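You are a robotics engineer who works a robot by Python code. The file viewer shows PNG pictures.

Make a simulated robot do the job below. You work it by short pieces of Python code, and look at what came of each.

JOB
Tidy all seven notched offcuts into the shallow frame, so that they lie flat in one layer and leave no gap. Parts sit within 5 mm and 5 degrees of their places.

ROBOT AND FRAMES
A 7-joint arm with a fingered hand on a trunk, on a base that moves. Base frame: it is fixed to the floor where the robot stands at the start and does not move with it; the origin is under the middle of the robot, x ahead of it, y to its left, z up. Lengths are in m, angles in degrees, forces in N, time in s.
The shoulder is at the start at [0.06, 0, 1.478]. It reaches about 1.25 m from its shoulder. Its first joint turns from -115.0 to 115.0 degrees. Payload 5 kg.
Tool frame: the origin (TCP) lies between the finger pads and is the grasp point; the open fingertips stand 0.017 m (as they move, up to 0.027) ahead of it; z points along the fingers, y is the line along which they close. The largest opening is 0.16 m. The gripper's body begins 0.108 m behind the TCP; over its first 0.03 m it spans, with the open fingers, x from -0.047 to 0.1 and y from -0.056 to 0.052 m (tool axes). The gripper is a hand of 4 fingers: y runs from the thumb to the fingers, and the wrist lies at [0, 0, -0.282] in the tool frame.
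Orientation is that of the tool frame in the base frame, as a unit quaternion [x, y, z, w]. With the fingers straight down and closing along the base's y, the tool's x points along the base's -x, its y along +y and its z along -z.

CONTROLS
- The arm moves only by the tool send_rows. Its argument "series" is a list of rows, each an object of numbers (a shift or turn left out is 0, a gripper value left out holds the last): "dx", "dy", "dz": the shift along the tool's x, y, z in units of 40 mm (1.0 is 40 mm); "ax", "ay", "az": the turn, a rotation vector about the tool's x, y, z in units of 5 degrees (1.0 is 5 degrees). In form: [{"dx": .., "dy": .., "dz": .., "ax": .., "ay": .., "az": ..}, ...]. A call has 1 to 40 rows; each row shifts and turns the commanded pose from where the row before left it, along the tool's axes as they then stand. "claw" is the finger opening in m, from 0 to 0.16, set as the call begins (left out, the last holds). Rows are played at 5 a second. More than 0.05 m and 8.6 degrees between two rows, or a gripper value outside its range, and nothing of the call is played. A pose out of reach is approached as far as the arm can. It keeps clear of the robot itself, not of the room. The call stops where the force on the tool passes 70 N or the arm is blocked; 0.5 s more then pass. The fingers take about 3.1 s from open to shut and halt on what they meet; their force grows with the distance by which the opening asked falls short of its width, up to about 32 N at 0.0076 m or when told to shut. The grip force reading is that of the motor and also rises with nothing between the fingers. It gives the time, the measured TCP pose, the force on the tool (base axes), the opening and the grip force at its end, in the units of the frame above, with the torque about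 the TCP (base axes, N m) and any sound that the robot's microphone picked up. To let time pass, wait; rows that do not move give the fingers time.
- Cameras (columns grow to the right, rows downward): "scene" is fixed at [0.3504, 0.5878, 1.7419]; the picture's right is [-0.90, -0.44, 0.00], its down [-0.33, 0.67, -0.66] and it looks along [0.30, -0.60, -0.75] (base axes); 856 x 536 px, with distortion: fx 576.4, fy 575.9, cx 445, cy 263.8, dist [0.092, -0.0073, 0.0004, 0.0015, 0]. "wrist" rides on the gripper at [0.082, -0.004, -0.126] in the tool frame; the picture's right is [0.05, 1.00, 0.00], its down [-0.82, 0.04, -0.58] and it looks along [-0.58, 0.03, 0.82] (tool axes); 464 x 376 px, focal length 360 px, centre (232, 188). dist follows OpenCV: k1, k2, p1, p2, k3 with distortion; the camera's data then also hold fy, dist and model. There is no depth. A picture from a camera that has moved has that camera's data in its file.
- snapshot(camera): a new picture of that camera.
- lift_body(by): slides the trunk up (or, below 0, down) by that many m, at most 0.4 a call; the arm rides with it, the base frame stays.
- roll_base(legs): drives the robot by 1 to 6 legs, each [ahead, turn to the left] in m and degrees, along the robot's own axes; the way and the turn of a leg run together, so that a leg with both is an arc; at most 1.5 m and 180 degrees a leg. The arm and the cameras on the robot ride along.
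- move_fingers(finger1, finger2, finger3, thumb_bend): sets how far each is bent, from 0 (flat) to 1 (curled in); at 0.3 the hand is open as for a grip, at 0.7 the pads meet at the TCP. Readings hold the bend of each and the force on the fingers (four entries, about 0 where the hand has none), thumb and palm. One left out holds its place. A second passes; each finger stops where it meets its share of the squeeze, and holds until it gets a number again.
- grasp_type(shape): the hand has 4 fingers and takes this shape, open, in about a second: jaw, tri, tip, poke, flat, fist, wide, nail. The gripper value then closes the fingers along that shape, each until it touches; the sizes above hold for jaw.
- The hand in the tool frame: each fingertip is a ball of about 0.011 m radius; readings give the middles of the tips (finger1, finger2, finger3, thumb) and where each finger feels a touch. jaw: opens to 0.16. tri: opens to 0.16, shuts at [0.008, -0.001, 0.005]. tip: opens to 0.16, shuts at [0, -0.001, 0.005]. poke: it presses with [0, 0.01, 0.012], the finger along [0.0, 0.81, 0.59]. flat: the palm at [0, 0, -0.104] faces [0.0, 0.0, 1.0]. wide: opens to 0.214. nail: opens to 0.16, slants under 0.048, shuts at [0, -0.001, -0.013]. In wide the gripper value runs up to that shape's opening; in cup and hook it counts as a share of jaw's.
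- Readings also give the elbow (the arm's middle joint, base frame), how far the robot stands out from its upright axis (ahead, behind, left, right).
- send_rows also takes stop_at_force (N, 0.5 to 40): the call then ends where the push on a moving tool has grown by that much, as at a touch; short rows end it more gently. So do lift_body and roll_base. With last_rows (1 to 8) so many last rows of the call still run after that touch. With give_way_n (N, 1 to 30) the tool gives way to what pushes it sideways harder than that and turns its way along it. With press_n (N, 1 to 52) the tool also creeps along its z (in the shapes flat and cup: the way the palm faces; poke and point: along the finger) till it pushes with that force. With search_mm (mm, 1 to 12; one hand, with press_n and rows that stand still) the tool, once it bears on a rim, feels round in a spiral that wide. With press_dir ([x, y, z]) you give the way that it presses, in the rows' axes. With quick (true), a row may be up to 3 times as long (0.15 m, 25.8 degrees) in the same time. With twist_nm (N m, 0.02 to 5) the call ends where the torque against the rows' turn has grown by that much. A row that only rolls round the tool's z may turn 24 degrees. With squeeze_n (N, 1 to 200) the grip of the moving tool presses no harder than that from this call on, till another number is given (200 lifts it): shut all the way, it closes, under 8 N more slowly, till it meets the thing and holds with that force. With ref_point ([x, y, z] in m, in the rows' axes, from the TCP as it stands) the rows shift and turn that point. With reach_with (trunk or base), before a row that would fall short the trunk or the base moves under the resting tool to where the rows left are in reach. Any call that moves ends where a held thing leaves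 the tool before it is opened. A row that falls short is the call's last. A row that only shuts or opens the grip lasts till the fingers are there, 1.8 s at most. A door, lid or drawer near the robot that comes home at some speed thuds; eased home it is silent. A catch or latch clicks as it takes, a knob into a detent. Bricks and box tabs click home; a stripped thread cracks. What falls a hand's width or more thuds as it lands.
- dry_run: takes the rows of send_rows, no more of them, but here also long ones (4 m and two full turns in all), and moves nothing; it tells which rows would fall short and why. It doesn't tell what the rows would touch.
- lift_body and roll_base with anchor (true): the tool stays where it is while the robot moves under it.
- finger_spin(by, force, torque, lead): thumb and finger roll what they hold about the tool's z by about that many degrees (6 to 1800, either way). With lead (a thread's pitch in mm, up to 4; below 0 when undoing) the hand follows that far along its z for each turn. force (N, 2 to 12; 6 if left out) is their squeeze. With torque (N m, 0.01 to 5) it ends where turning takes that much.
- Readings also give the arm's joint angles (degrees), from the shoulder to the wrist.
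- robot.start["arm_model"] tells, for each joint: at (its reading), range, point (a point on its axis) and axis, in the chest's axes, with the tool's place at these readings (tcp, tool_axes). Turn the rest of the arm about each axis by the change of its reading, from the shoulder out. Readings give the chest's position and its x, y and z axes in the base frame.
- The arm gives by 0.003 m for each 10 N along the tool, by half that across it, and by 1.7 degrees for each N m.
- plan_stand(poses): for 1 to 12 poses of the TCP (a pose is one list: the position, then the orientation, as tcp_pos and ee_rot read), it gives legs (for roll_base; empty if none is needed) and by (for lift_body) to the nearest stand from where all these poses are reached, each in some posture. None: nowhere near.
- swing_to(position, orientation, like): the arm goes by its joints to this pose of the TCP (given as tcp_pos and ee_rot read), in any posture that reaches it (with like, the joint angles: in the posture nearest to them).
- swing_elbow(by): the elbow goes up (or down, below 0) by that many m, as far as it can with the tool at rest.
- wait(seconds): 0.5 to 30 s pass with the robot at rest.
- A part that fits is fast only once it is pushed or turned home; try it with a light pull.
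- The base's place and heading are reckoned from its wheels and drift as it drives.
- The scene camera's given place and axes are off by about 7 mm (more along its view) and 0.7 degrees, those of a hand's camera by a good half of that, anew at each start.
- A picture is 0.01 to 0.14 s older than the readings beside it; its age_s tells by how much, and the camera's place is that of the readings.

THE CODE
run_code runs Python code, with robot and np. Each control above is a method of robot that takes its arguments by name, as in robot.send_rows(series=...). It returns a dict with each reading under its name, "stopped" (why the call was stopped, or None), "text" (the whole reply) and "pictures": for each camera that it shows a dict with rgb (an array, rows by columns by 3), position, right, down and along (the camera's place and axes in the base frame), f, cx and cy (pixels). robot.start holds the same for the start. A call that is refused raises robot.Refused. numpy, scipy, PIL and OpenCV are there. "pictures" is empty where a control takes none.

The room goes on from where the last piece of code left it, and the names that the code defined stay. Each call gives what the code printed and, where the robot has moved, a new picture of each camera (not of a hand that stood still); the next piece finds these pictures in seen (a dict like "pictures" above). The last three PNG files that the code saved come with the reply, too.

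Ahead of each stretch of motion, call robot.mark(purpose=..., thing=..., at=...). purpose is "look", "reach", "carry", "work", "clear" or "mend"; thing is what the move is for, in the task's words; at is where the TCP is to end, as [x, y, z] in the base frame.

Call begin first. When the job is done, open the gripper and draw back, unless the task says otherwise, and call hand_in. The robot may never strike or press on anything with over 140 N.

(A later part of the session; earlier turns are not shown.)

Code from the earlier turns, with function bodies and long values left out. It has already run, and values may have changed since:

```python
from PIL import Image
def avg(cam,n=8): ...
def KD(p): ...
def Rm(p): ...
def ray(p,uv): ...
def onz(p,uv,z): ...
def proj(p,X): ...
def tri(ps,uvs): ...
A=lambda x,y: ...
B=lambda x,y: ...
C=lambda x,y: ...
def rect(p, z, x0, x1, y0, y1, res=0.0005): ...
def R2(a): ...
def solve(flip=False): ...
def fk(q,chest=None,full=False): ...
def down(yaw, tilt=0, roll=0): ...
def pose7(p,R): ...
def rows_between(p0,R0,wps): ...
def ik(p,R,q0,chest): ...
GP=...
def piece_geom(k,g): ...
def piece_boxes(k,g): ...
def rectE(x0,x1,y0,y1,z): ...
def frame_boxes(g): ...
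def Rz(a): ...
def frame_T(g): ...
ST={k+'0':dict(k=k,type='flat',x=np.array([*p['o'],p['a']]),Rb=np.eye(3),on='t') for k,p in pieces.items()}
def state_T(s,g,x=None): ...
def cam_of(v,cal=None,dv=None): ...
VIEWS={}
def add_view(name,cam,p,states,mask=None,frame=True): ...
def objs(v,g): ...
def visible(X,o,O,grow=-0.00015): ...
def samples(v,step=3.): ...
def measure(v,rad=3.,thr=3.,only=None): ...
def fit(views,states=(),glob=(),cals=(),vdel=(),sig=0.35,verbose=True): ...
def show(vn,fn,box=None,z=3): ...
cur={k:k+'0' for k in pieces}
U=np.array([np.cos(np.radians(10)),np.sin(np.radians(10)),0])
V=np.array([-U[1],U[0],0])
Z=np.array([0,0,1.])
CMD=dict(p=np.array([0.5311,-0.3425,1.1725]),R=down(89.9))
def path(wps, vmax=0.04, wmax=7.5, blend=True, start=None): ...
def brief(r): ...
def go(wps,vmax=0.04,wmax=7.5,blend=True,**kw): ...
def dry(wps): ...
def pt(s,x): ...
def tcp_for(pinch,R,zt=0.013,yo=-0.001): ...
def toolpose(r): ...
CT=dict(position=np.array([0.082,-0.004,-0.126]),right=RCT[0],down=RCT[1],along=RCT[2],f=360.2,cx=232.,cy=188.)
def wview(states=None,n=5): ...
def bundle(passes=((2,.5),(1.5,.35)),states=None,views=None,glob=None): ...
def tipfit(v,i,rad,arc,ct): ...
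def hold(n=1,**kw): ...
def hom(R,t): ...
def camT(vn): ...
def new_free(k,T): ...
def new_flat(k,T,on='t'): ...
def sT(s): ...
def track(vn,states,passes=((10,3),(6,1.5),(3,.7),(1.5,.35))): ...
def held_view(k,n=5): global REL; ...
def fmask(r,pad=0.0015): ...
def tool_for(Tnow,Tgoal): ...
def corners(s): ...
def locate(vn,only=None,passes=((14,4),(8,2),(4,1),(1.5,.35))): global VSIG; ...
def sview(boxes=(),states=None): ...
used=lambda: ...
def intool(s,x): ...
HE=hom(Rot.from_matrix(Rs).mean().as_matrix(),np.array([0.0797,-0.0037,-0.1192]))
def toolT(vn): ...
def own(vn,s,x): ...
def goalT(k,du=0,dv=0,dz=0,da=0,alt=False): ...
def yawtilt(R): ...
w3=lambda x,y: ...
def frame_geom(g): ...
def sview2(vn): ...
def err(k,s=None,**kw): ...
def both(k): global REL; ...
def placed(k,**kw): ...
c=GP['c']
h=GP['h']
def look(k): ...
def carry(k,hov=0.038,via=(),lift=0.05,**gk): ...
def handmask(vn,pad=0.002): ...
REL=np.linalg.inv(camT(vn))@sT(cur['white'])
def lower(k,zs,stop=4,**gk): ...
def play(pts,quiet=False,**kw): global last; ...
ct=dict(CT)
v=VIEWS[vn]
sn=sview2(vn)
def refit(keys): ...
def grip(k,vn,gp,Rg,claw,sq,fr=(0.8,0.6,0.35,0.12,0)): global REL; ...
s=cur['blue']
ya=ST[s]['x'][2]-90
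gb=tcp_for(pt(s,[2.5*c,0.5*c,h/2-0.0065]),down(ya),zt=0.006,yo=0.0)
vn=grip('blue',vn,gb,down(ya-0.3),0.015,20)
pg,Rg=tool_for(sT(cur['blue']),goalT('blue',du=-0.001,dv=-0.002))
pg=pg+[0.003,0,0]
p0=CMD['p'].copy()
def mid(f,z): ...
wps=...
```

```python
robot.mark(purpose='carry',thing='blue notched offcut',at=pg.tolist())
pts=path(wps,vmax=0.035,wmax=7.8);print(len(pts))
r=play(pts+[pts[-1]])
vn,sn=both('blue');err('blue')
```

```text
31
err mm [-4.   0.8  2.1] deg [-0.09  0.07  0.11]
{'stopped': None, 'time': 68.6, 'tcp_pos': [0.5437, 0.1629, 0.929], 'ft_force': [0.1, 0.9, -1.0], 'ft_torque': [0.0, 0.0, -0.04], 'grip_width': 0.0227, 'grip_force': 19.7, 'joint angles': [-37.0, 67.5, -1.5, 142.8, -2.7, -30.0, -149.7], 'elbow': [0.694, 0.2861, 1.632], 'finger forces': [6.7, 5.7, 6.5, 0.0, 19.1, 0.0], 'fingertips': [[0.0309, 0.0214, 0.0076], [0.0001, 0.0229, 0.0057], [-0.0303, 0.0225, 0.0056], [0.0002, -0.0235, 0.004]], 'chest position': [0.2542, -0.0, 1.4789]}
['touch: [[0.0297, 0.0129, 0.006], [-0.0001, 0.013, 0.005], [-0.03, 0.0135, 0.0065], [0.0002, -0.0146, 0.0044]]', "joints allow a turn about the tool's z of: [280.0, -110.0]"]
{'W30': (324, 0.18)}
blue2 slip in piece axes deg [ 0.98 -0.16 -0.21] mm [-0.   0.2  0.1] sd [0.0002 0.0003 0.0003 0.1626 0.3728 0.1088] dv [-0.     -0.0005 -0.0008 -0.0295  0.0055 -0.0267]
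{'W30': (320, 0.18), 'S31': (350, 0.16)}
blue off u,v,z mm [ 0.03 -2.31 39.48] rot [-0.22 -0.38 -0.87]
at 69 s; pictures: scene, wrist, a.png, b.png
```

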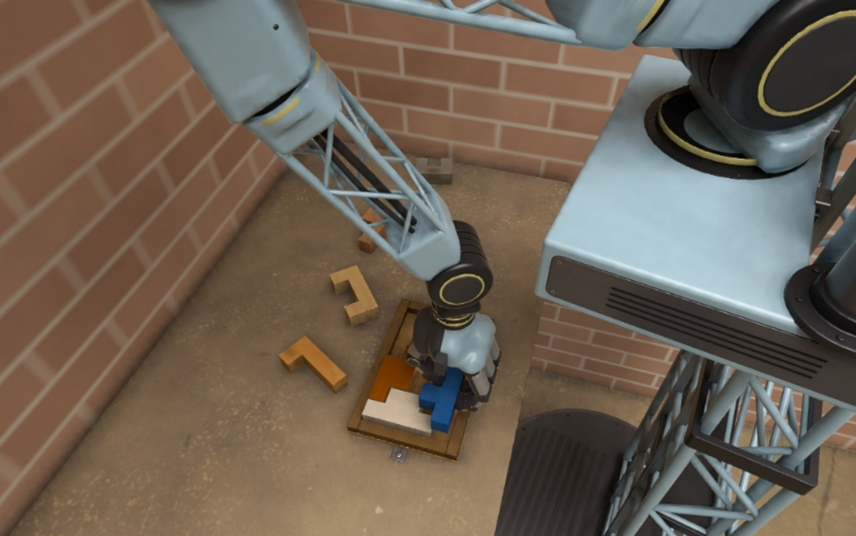

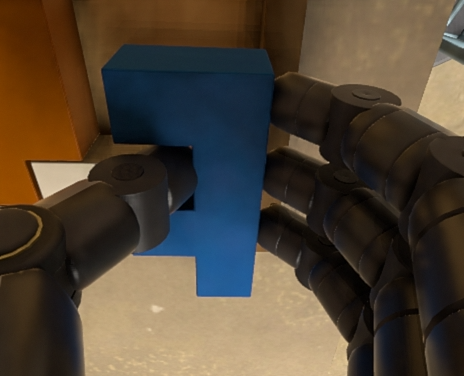

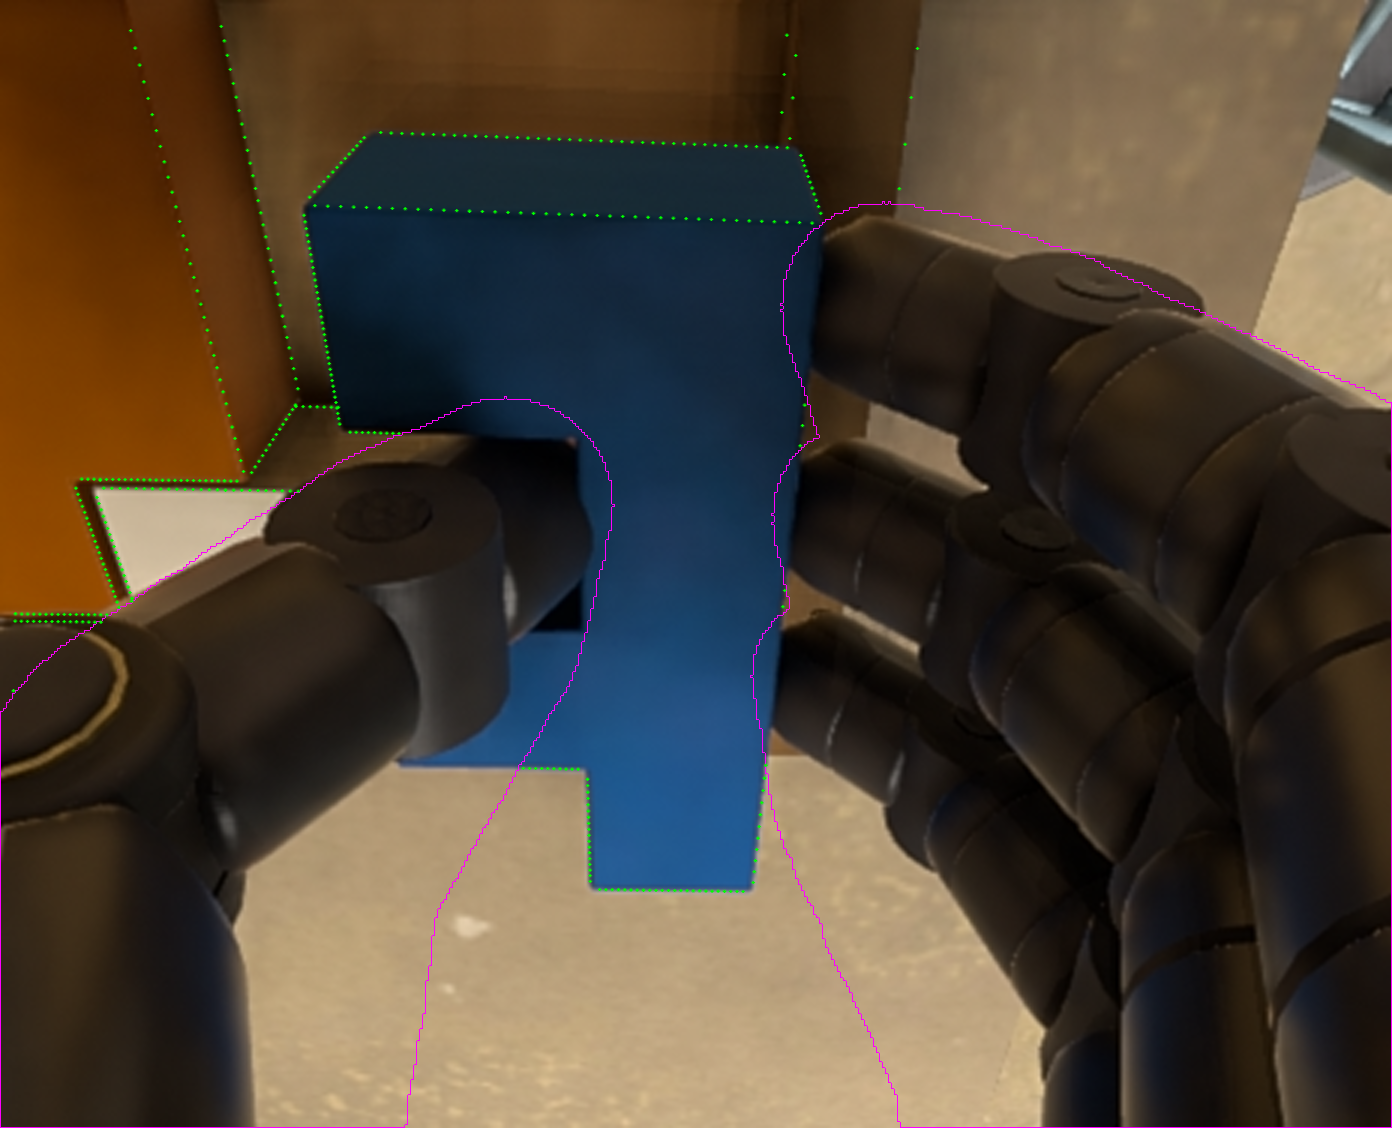

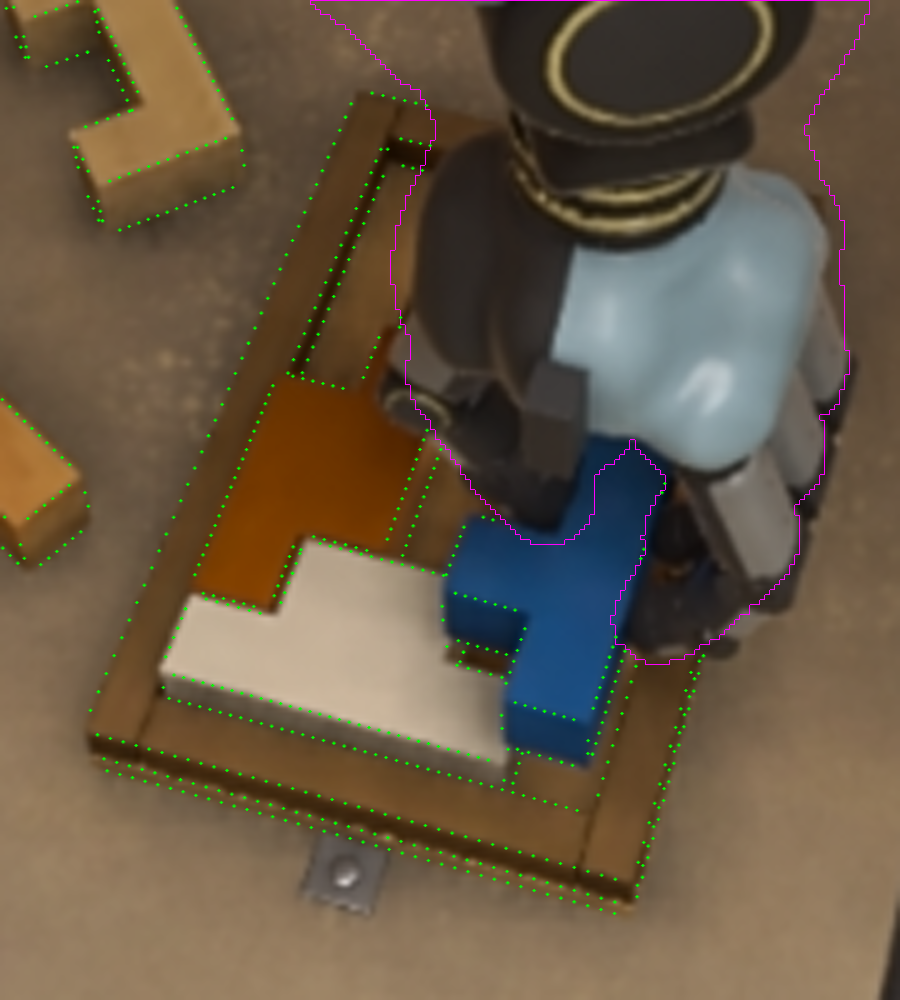

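```python
vn,sn=lower('blue',[0.036,0.033,0.028,0.023,0.020],du=-0.0013,dv=-0.0004)
```

```text
err mm [-4.6  0.8  3.9] deg [0.06 0.01 0.14]
{'stopped': None, 'time': 70.3, 'tcp_pos': [0.5416, 0.1644, 0.9113], 'ft_force': [0.3, -1.0, -0.7], 'ft_torque': [0.0, 0.03, 0.0], 'grip_width': 0.0227, 'grip_force': 19.8, 'joint angles': [-37.0, 70.1, -1.6, 141.0, -3.8, -31.0, -149.8], 'elbow': [0.7002, 0.2935, 1.6076], 'finger forces': [6.7, 5.7, 6.6, 0.1, 19.0, 0.1], 'fingertips': [[0.0309, 0.0214, 0.0076], [0.0001, 0.0229, 0.0057], [-0.0303, 0.0225, 0.0056], [0.0002, -0.0235, 0.004]], 'chest position': [0.2542, 0.0002, 1.4788]}
['touch: [[0.03, 0.0126, 0.0053], [0.0001, 0.0129, 0.0056], [-0.0301, 0.014, 0.0071], [0.0002, -0.0156, 0.0039]]', "joints allow a turn about the tool's z of: [260.0, -100.0]"]
{'W32': (330, 0.21)}
blue3 slip in piece axes deg [ 0.05 -0.01 -0.03] mm [-0. -0.  0.] sd [0.0001 0.0003 0.0003 0.1783 0.4005 0.1126] dv [ 0.0002  0.0003 -0.0003  0.0363 -0.0121 -0.0174]
{'W32': (328, 0.21), 'S33': (322, 0.15)}
blue off u,v,z mm [-0.79 -0.15 20.18] rot [ 0.15 -0.3  -0.02]
at 70 s; pictures: scene, wrist, a.png, b.png
```

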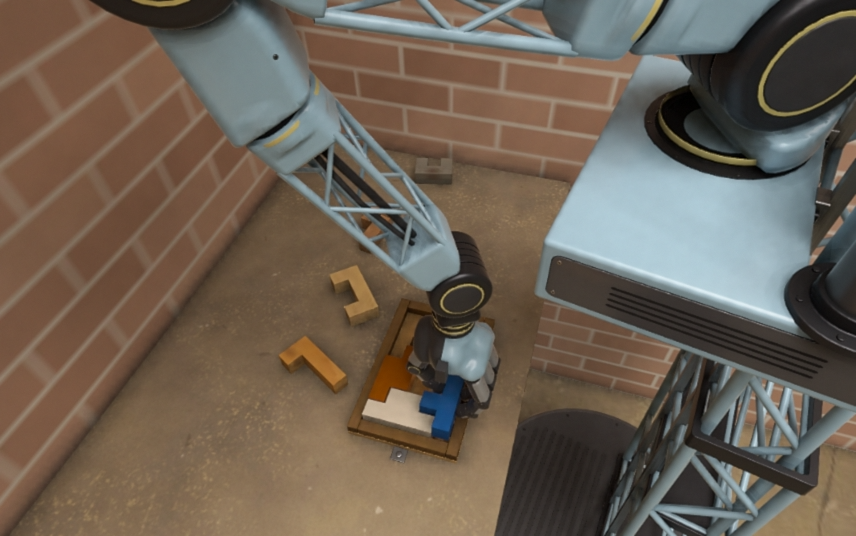

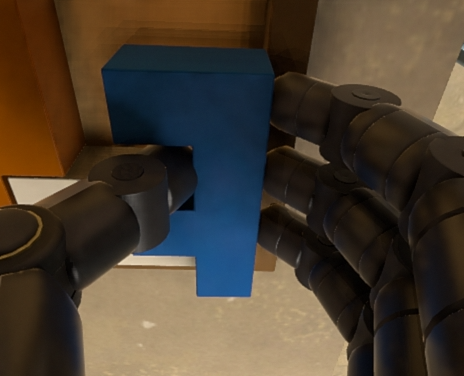

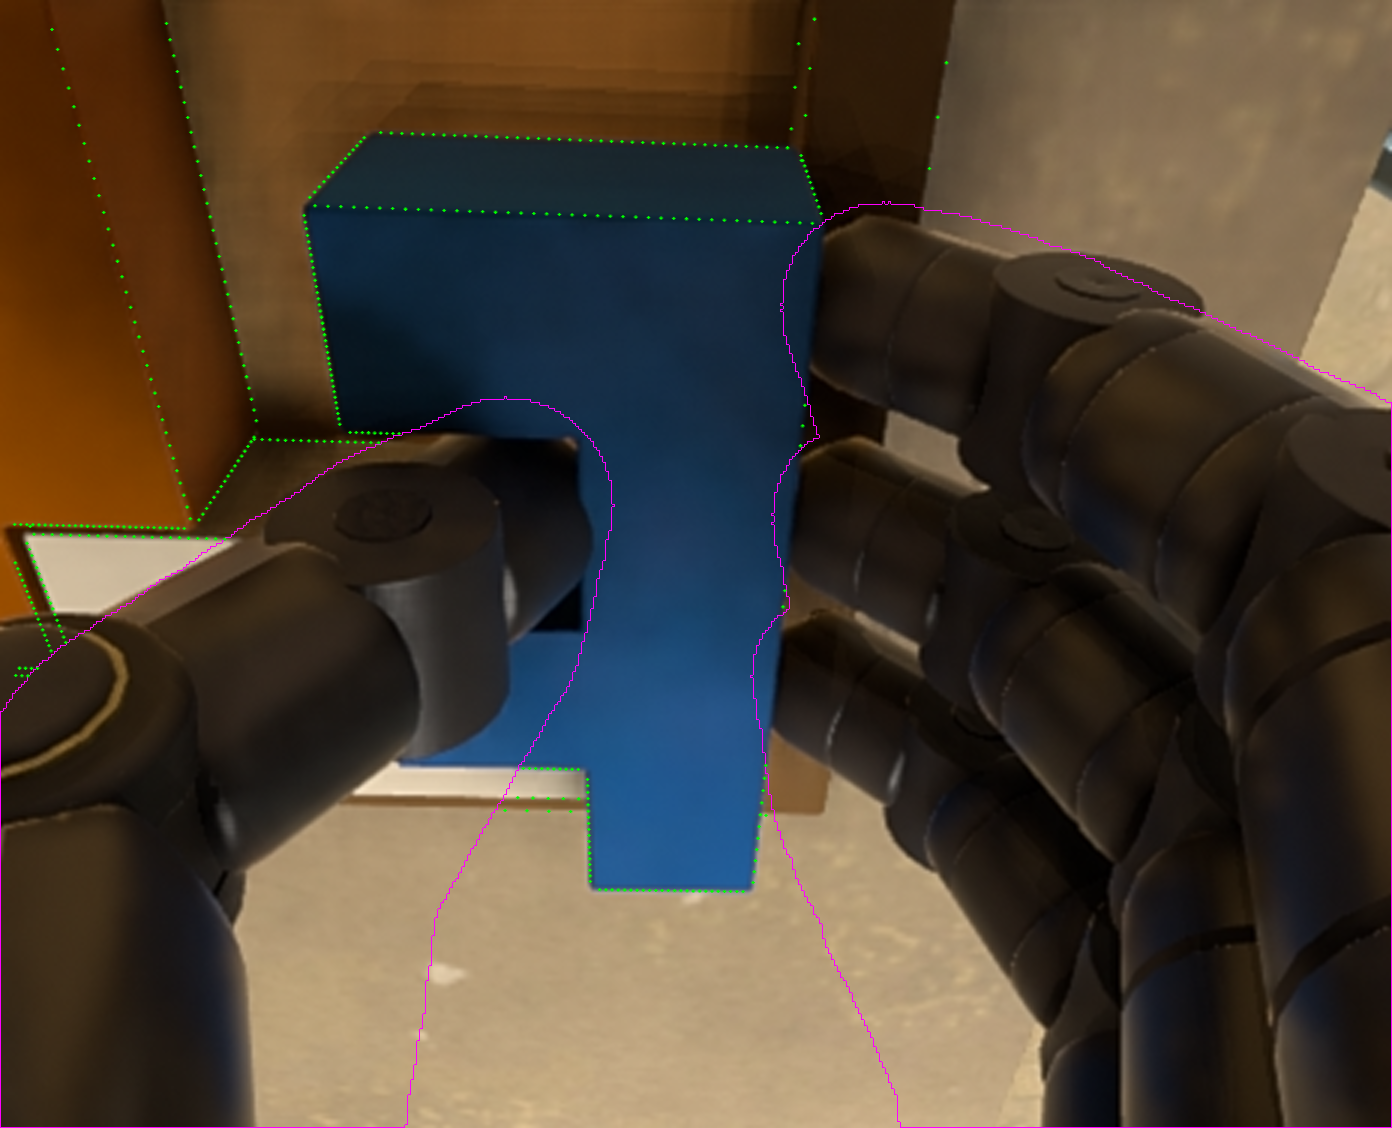

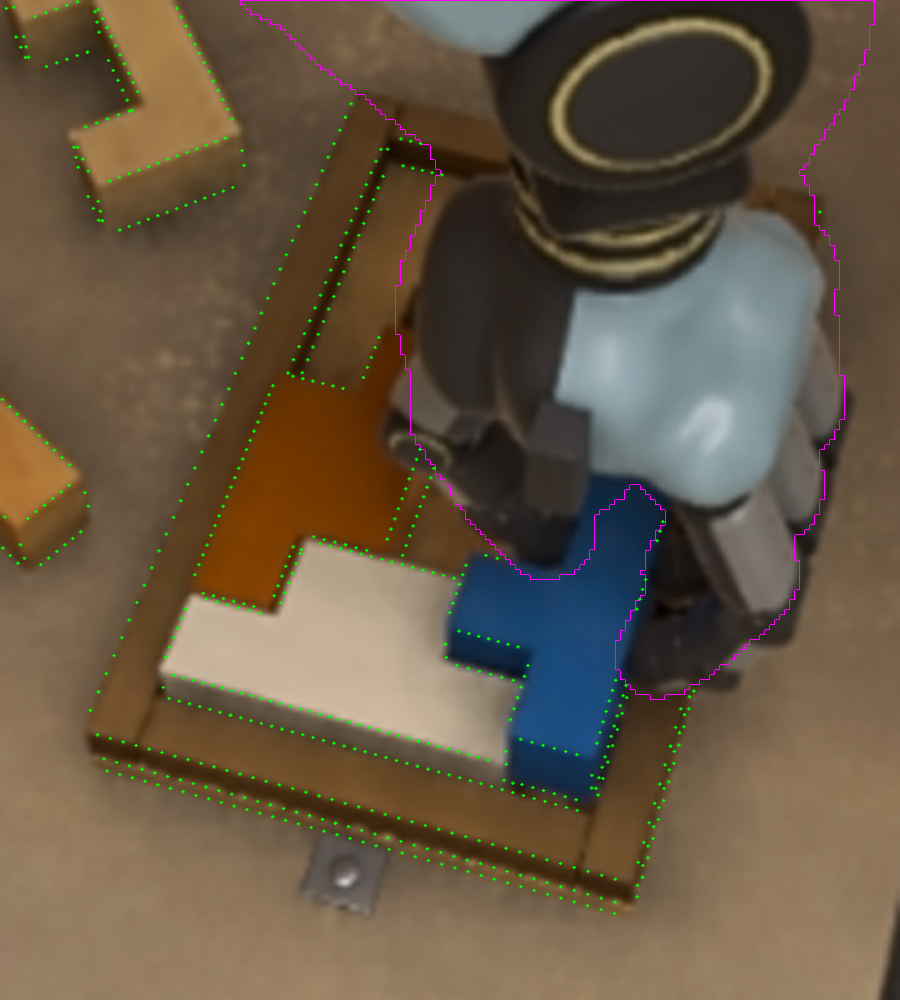

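```python
vn,sn=lower('blue',[0.019,0.015,0.011,0.008,0.006],stop=3,du=-0.0003,dv=0.0)
```

```text
time: 72.2
tcp_pos: [0.5424, 0.1651, 0.8952]
ee_rot: [0.764, -0.646, -0.005, 0.006]
ft_force: [-0.2, 0.1, -0.4]
ft_torque: [-0.02, 0.03, 0.01]
grip_width: 0.0223
grip_force: 19.9
shape: jaw
bend: [0.65, 0.65, 0.64, 0.64]
finger forces: [7.0, 5.6, 6.7, 0.0, 19.0, 0.0]
fingertips: [[0.0309, 0.0214, 0.0076], [0.0001, 0.0229, 0.0057], [-0.0303, 0.0225, 0.0056], [0.0002, -0.0235, 0.004]]
touch: [[0.0297, 0.0126, 0.0067], [-0.0001, 0.0132, 0.0061], [-0.0296, 0.014, 0.0062], [0.0002, -0.015, 0.004]]
joint angles: [-37.1, 71.8, -1.6, 139.4, -4.0, -30.5, -149.5]
elbow: [0.7007, 0.2966, 1.5971]
joints allow a turn about the tool's z of: [260.0, -100.0]
trunk travel left (down, up): [-0.834, 0.156]
robot x, y, heading: [0.2524, -0.0005, 0.1]
stands out: [0.545, 0.31, 0.384, 0.35]
chest position: [0.2542, 0.0003, 1.4788]
chest axes: [[1.0, 0.0022, -0.0001], [-0.0022, 1.0, -0.0002], [0.0001, 0.0002, 1.0]]
stopped in row 6: the force on the tool changed by as much as was asked; the commanded pose now lies on the row's line, as far along as the tool got
{'W34': (282, 0.19)}
blue4 slip in piece axes deg [-0.29  0.22  0.02] mm [-0.  -0.1  0.1] sd [0.0001 0.0002 0.0002 0.204  0.3831 0.1162] dv [-0.0003  0.0004 -0.0009  0.0415  0.0213 -0.0235]
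{'W34': (281, 0.2), 'S35': (290, 0.15)}
blue off u,v,z mm [-0.9  -0.1   6.51] rot [0.3  0.51 0.15]
at 72 s; pictures: scene, wrist, a.png, b.png
```

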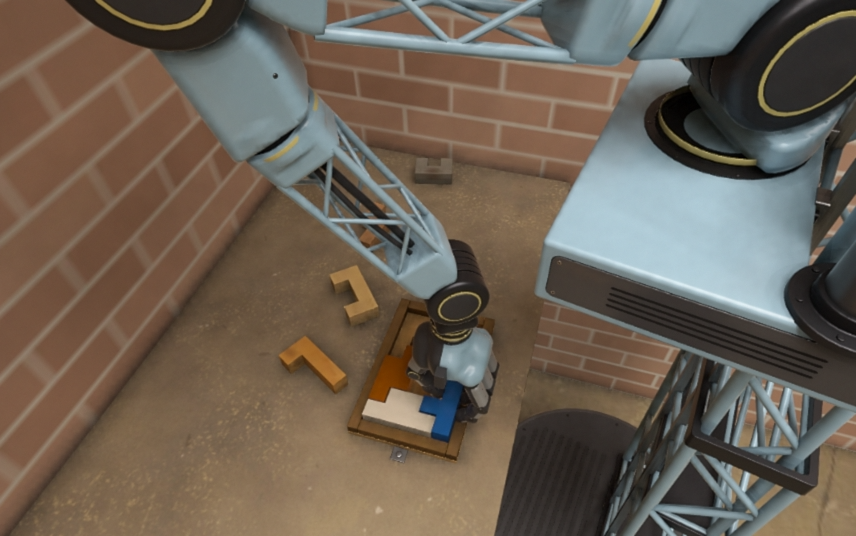

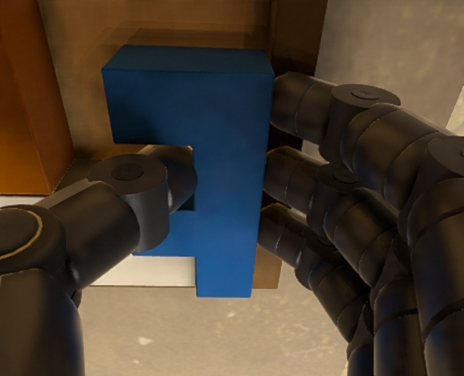

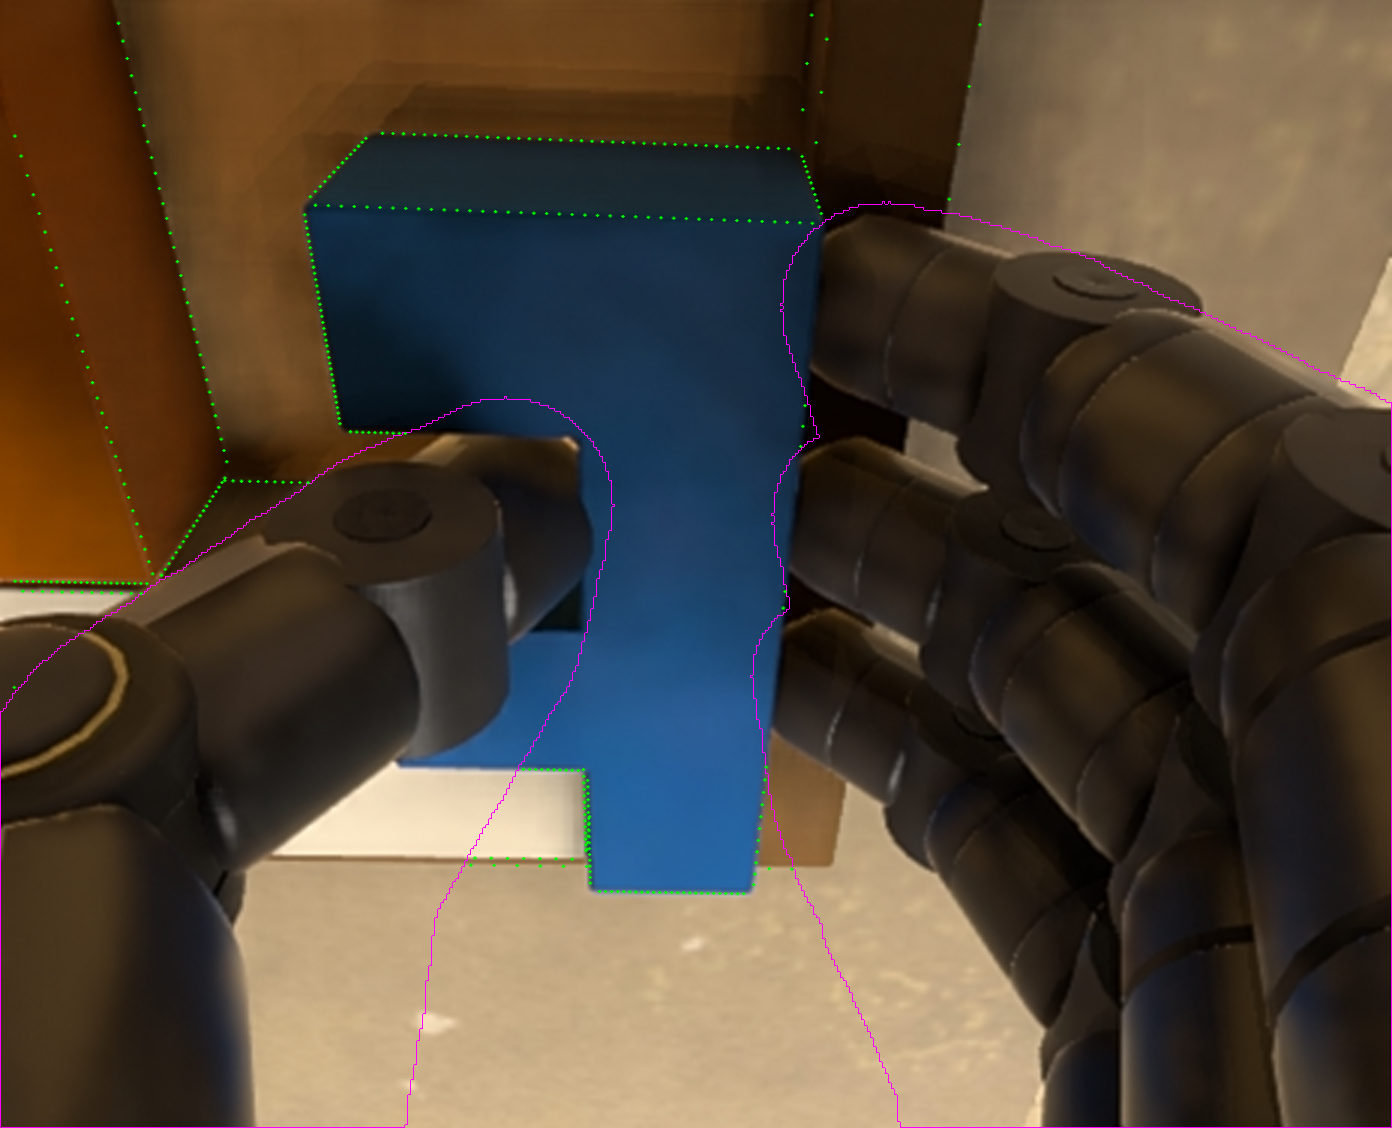

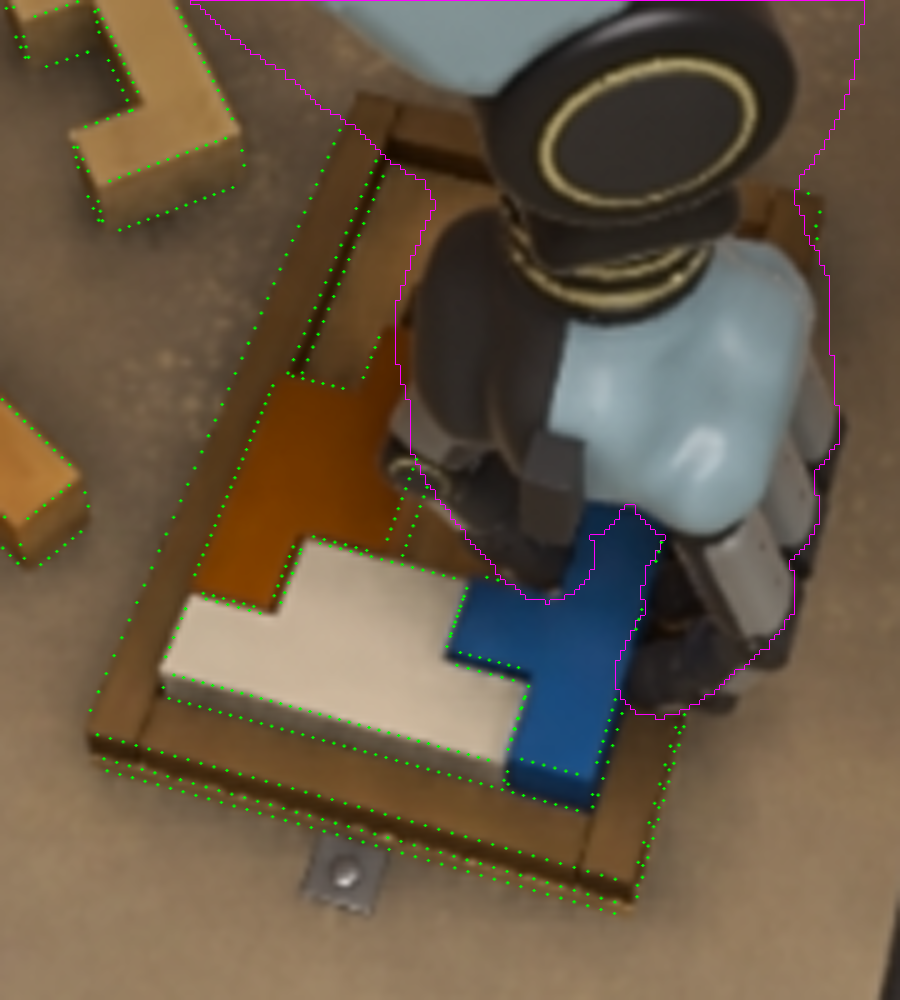

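```python
robot.mark(purpose='clear',thing='blue notched offcut',at=(CMD['p']+0.06*Z).tolist())
r=hold(1,claw=0.038)
vn,sn=placed('blue')
```

```text
err mm [-4.4  1.2  2. ] deg [-0.02  0.13  0.04]
{'stopped': None, 'time': 73.6, 'tcp_pos': [0.5424, 0.1651, 0.8953], 'ft_force': [-1.0, 0.5, 0.0], 'ft_torque': [0.03, 0.03, 0.02], 'grip_width': 0.0369, 'grip_force': 0.1, 'joint angles': [-37.1, 71.8, -1.6, 139.4, -4.0, -30.6, -149.5], 'elbow': [0.702, 0.2912, 1.5902], 'finger forces': [0.0, 0.0, 0.0, 0.0, 0.0, 0.0], 'fingertips': [[0.0306, 0.0298, 0.0064], [-0.0001, 0.0296, 0.0061], [-0.0305, 0.0302, 0.0074], [0.0007, -0.0319, 0.0051]], 'chest position': [0.2542, 0.0003, 1.4788]}
['mean force: [0.05, -0.03, -0.35]', "joints allow a turn about the tool's z of: [260.0, -100.0]"]
{'W36': (304, 0.2)}
{'W36': (302, 0.21), 'S37': (292, 0.15)}
blue off u,v,z mm [-0.64 -0.32  0.  ] rot [0.   0.   0.48]
at 74 s; pictures: scene, wrist, a.png
```

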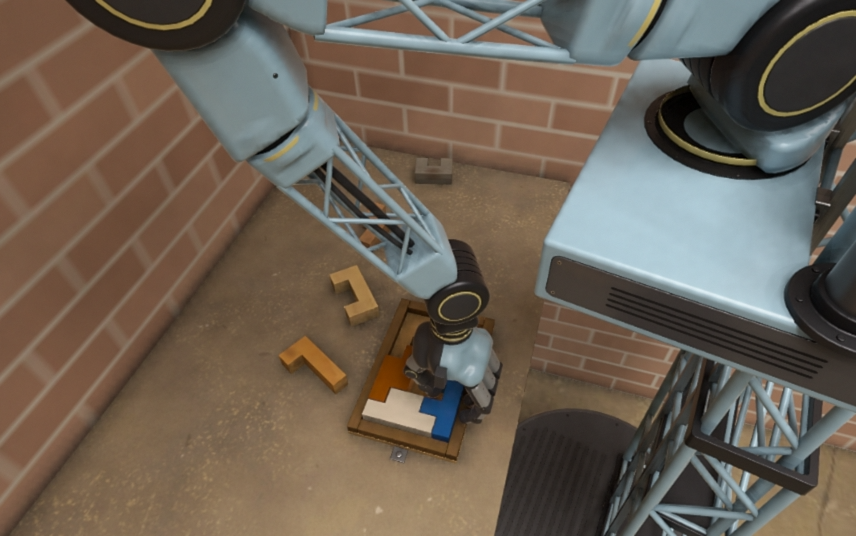

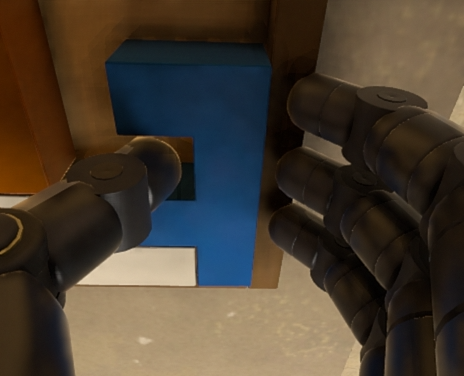

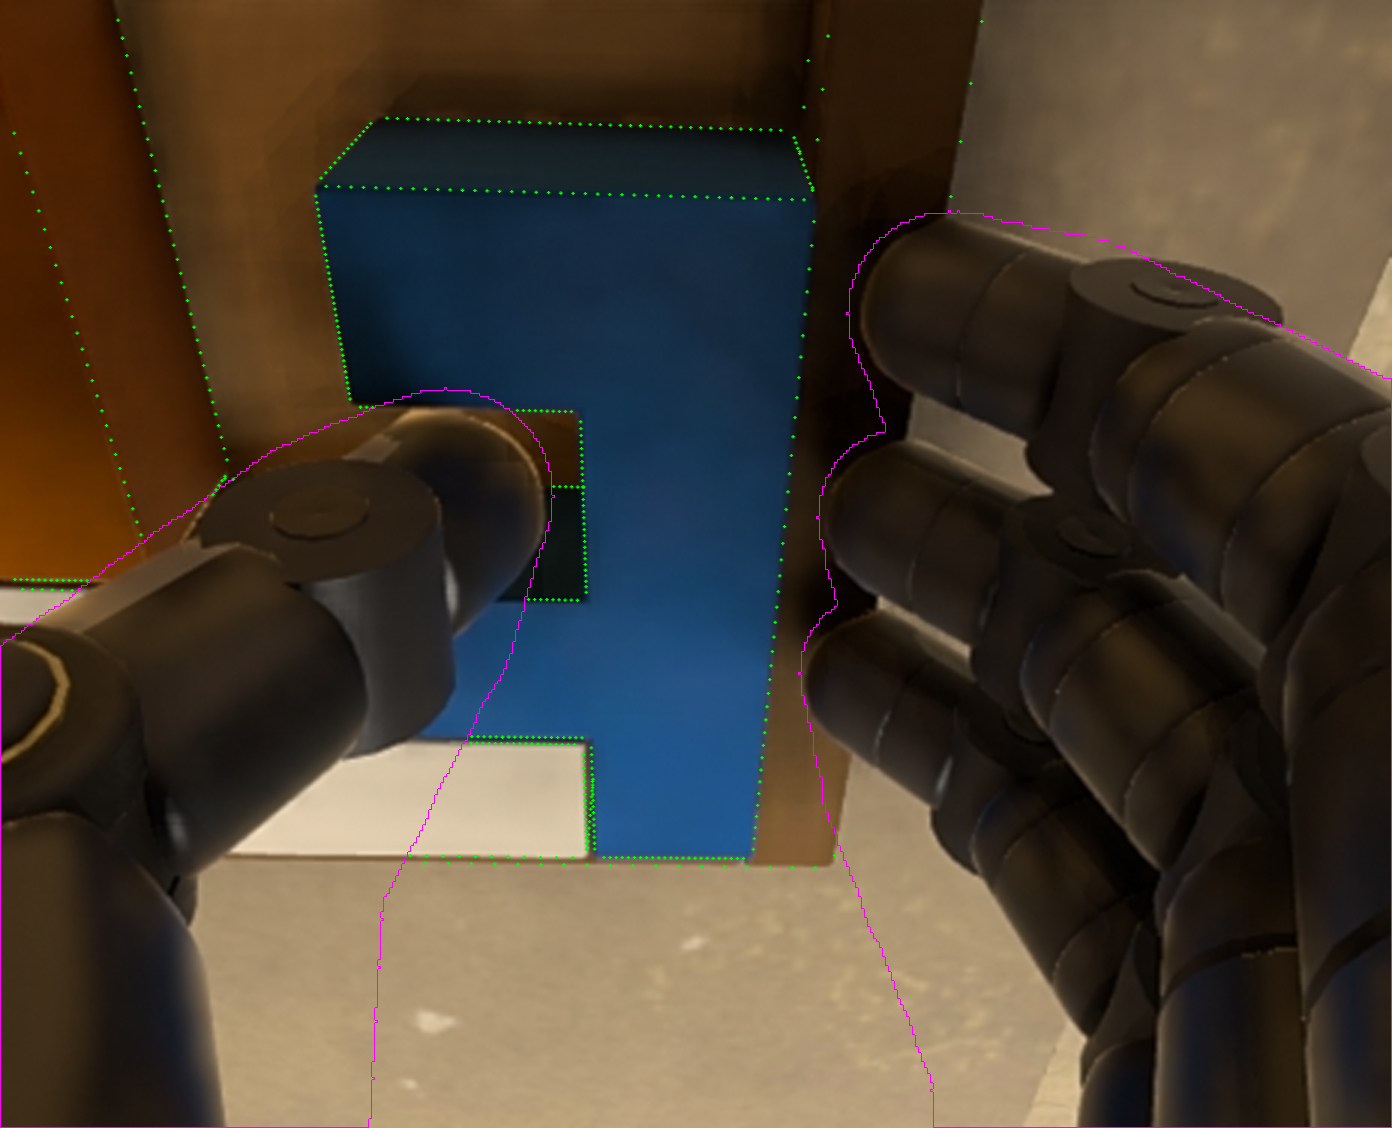

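```python
def onx(uv,x):
    d=ray(ct,uv);o=ct['position'];return o+d*((x-o[0])/d[:,0])[:,None]
for x in (0.014,0.018):
    print(x,onx(np.array([[128,680],[50,632],[0,777],[197,700],[70,615]])/3,x))
s=cur['grey'];print(ST[s]['x']);ya=ST[s]['x'][2]+90
gg=tcp_for(pt(s,[1.5*c,1.5*c,h/2-0.0065]),down(ya),zt=0.006,yo=0.0);print(gg,gg@V+0.5695)
Image.fromarray(rect(cam_of(VIEWS['W2']),GP['zt'],0.82,1.05,-0.46,-0.30,0.0003)).save('a.png')
print(onz(cam_of(VIEWS['W2']),[[41,5],[45,100],[58,360]],GP['zt'])@V,onz(cam_of(VIEWS['W17']),[[100/3,912/3],[360/3,1015/3]],GP['zt'])@V)
Image.fromarray(np.clip(VIEWS['S9']['im'][170:310,190:350]*1.5,0,255).astype(np.uint8)).resize((160*7,140*7),Image.LANCZOS).save('b.png')
```

```text
0.014 [[ 0.014  -0.051  -0.0471]
 [ 0.014  -0.0606 -0.041 ]
 [ 0.014  -0.056  -0.0588]
 [ 0.014  -0.0442 -0.0493]
 [ 0.014  -0.06   -0.0384]]
0.018 [[ 0.018  -0.0482 -0.0515]
 [ 0.018  -0.0572 -0.0457]
 [ 0.018  -0.0529 -0.0625]
 [ 0.018  -0.0418 -0.0535]
 [ 0.018  -0.0566 -0.0433]]
[ 0.816  -0.4027 24.5363]
[ 0.8375 -0.345   0.8804] 0.08427918219109815
[-0.5638 -0.5641 -0.5637] [-0.5645 -0.5639]
at 74 s; pictures: a.png, b.png
```

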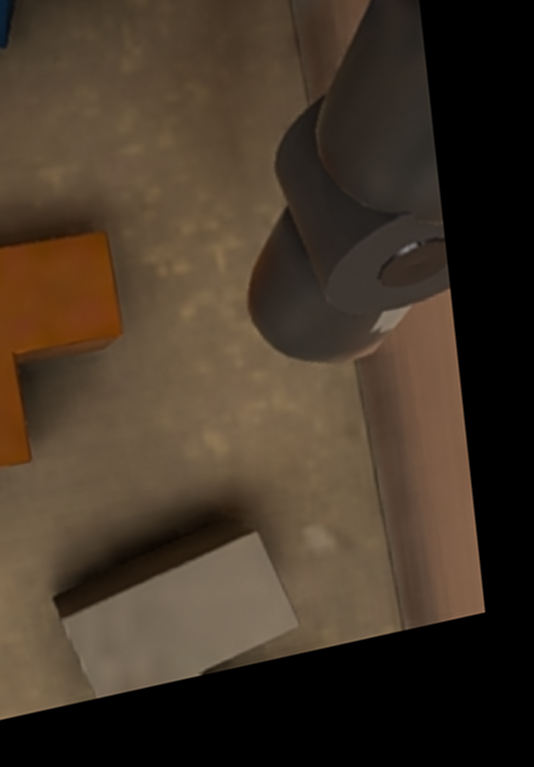

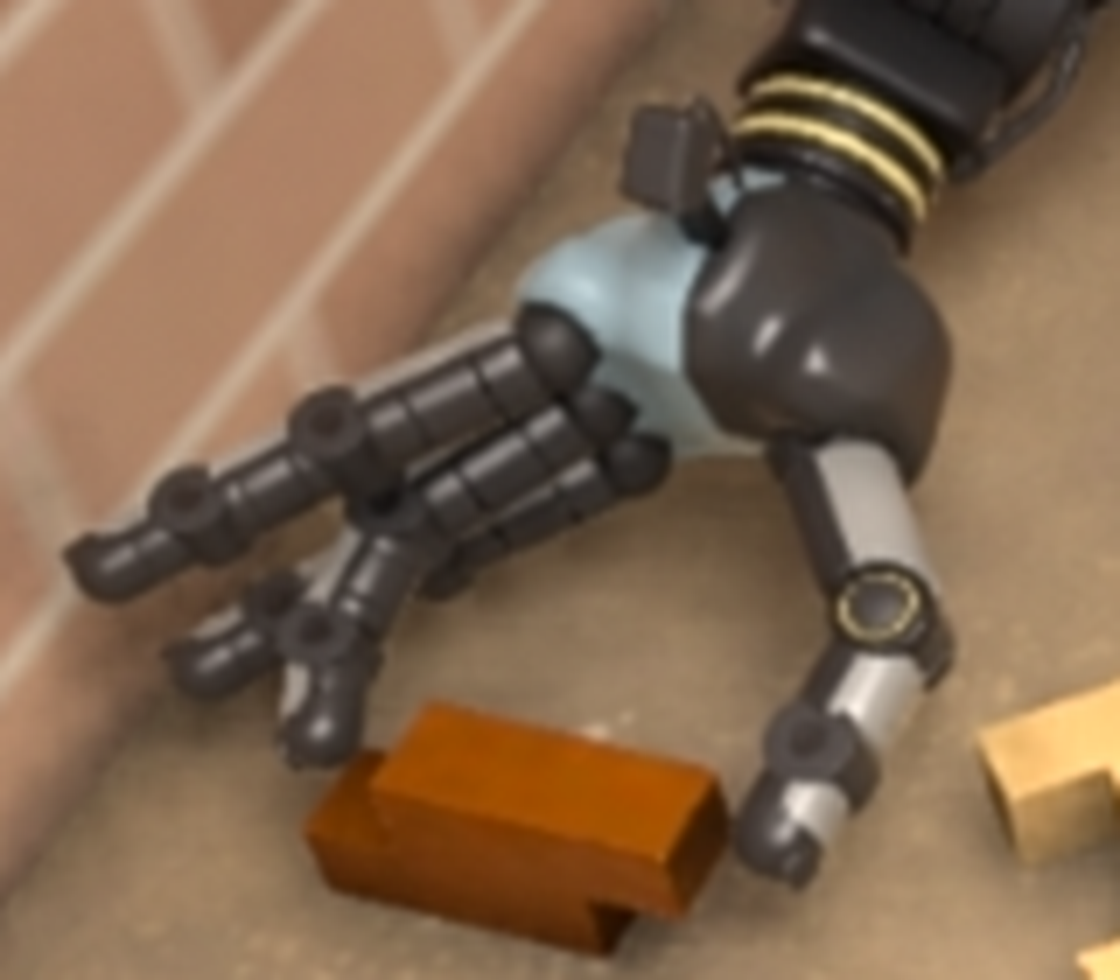

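```python
def scene_onx(vn,uv,x):
    S=cam_of(VIEWS['S0']);T=np.linalg.inv(toolT(vn));o=(T@np.r_[S['position'],1])[:3];d=ray(S,uv)@T[:3,:3].T
    return o+d*((x-o[0])/d[:,0])[:,None]
for x in (0.014,0.017):
    print(x,scene_onx('W8',np.array([[880,607],[925,607],[803,745],[835,607]])/7+[190-.5,170-.5],x))
    print(x,scene_onx('W27',np.array([[633,700]])/7+[250-.5,40-.5],x))
print(scene_onx('W8',np.array([[952,650],[878,775]])/7+[190-.5,170-.5],-0.014))
```

```text
0.014 [[ 0.014  -0.0765 -0.0608]
 [ 0.014  -0.0886 -0.0638]
 [ 0.014  -0.0721 -0.0168]
 [ 0.014  -0.0645 -0.0578]]
0.014 [[ 0.014  -0.0679 -0.0588]]
0.017 [[ 0.017  -0.0779 -0.0595]
 [ 0.017  -0.0899 -0.0625]
 [ 0.017  -0.0735 -0.0157]
 [ 0.017  -0.066  -0.0565]]
0.017 [[ 0.017  -0.0714 -0.0621]]
[[-0.014  -0.0882 -0.0648]
 [-0.014  -0.0826 -0.0239]]
at 74 s; pictures: none, as the robot has not moved
```

```python
s=cur['grey'];ya=ST[s]['x'][2]+90
def grey_tcp(): return tcp_for(pt(cur['grey'],[1.5*c,1.5*c+0.020,h/2-0.0065]),down(ya),zt=0.006,yo=0.0)
gg=grey_tcp();print(gg,gg@V+0.564)
play([(CMD['p']+d*Z,CMD['R']) for d in (0.008,0.025)],quiet=True)
robot.mark(purpose='reach',thing='grey notched offcut',at=gg.tolist())
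wps=[(CMD['p']+0.035*Z+0.01*U-0.01*V,(185,0)),(gg+0.075*Z-0.02*U+0.08*V,(ya+6,0)),(gg+0.035*Z+0.008*V,(ya,0))]
dry(wps+[(gg,(ya,0))])
r=go(wps,claw=0.076)
vn=look('grey')
```

```text
[ 0.8292 -0.3268  0.8804] 0.09813896026184105
every row is in reach

err mm [-2.6  0.6 -0.2] deg [ 0.29  0.3  -0.05]
{'stopped': None, 'time': 78.4, 'tcp_pos': [0.8252, -0.3184, 0.9152], 'ft_force': [-0.2, -1.0, 0.5], 'ft_torque': [-0.01, -0.02, 0.02], 'grip_width': 0.0748, 'grip_force': 0.0, 'joint angles': [34.7, 66.2, 3.3, 102.8, -14.3, 11.8, -133.7], 'elbow': [0.7077, -0.2681, 1.6401], 'finger forces': [0.0, 0.0, 0.0, 0.1, 0.0, 0.0], 'fingertips': [[0.0297, 0.0482, 0.0064], [-0.0003, 0.048, 0.0063], [-0.0302, 0.0483, 0.0069], [-0.0003, -0.0505, 0.005]], 'chest position': [0.2537, -0.0003, 1.48]}
["joints allow a turn about the tool's z of: [360.0, -80.0]"]
{'W38': (245, 0.2)}
piece moved [ 0.0009 -0.0003 -0.0822] dv [ 0.      0.0003 -0.0004 -0.0798  0.0032  0.0013] tool-cmd [-1.9  0.3  0.2]
at 78 s; pictures: scene, wrist, a.png
```

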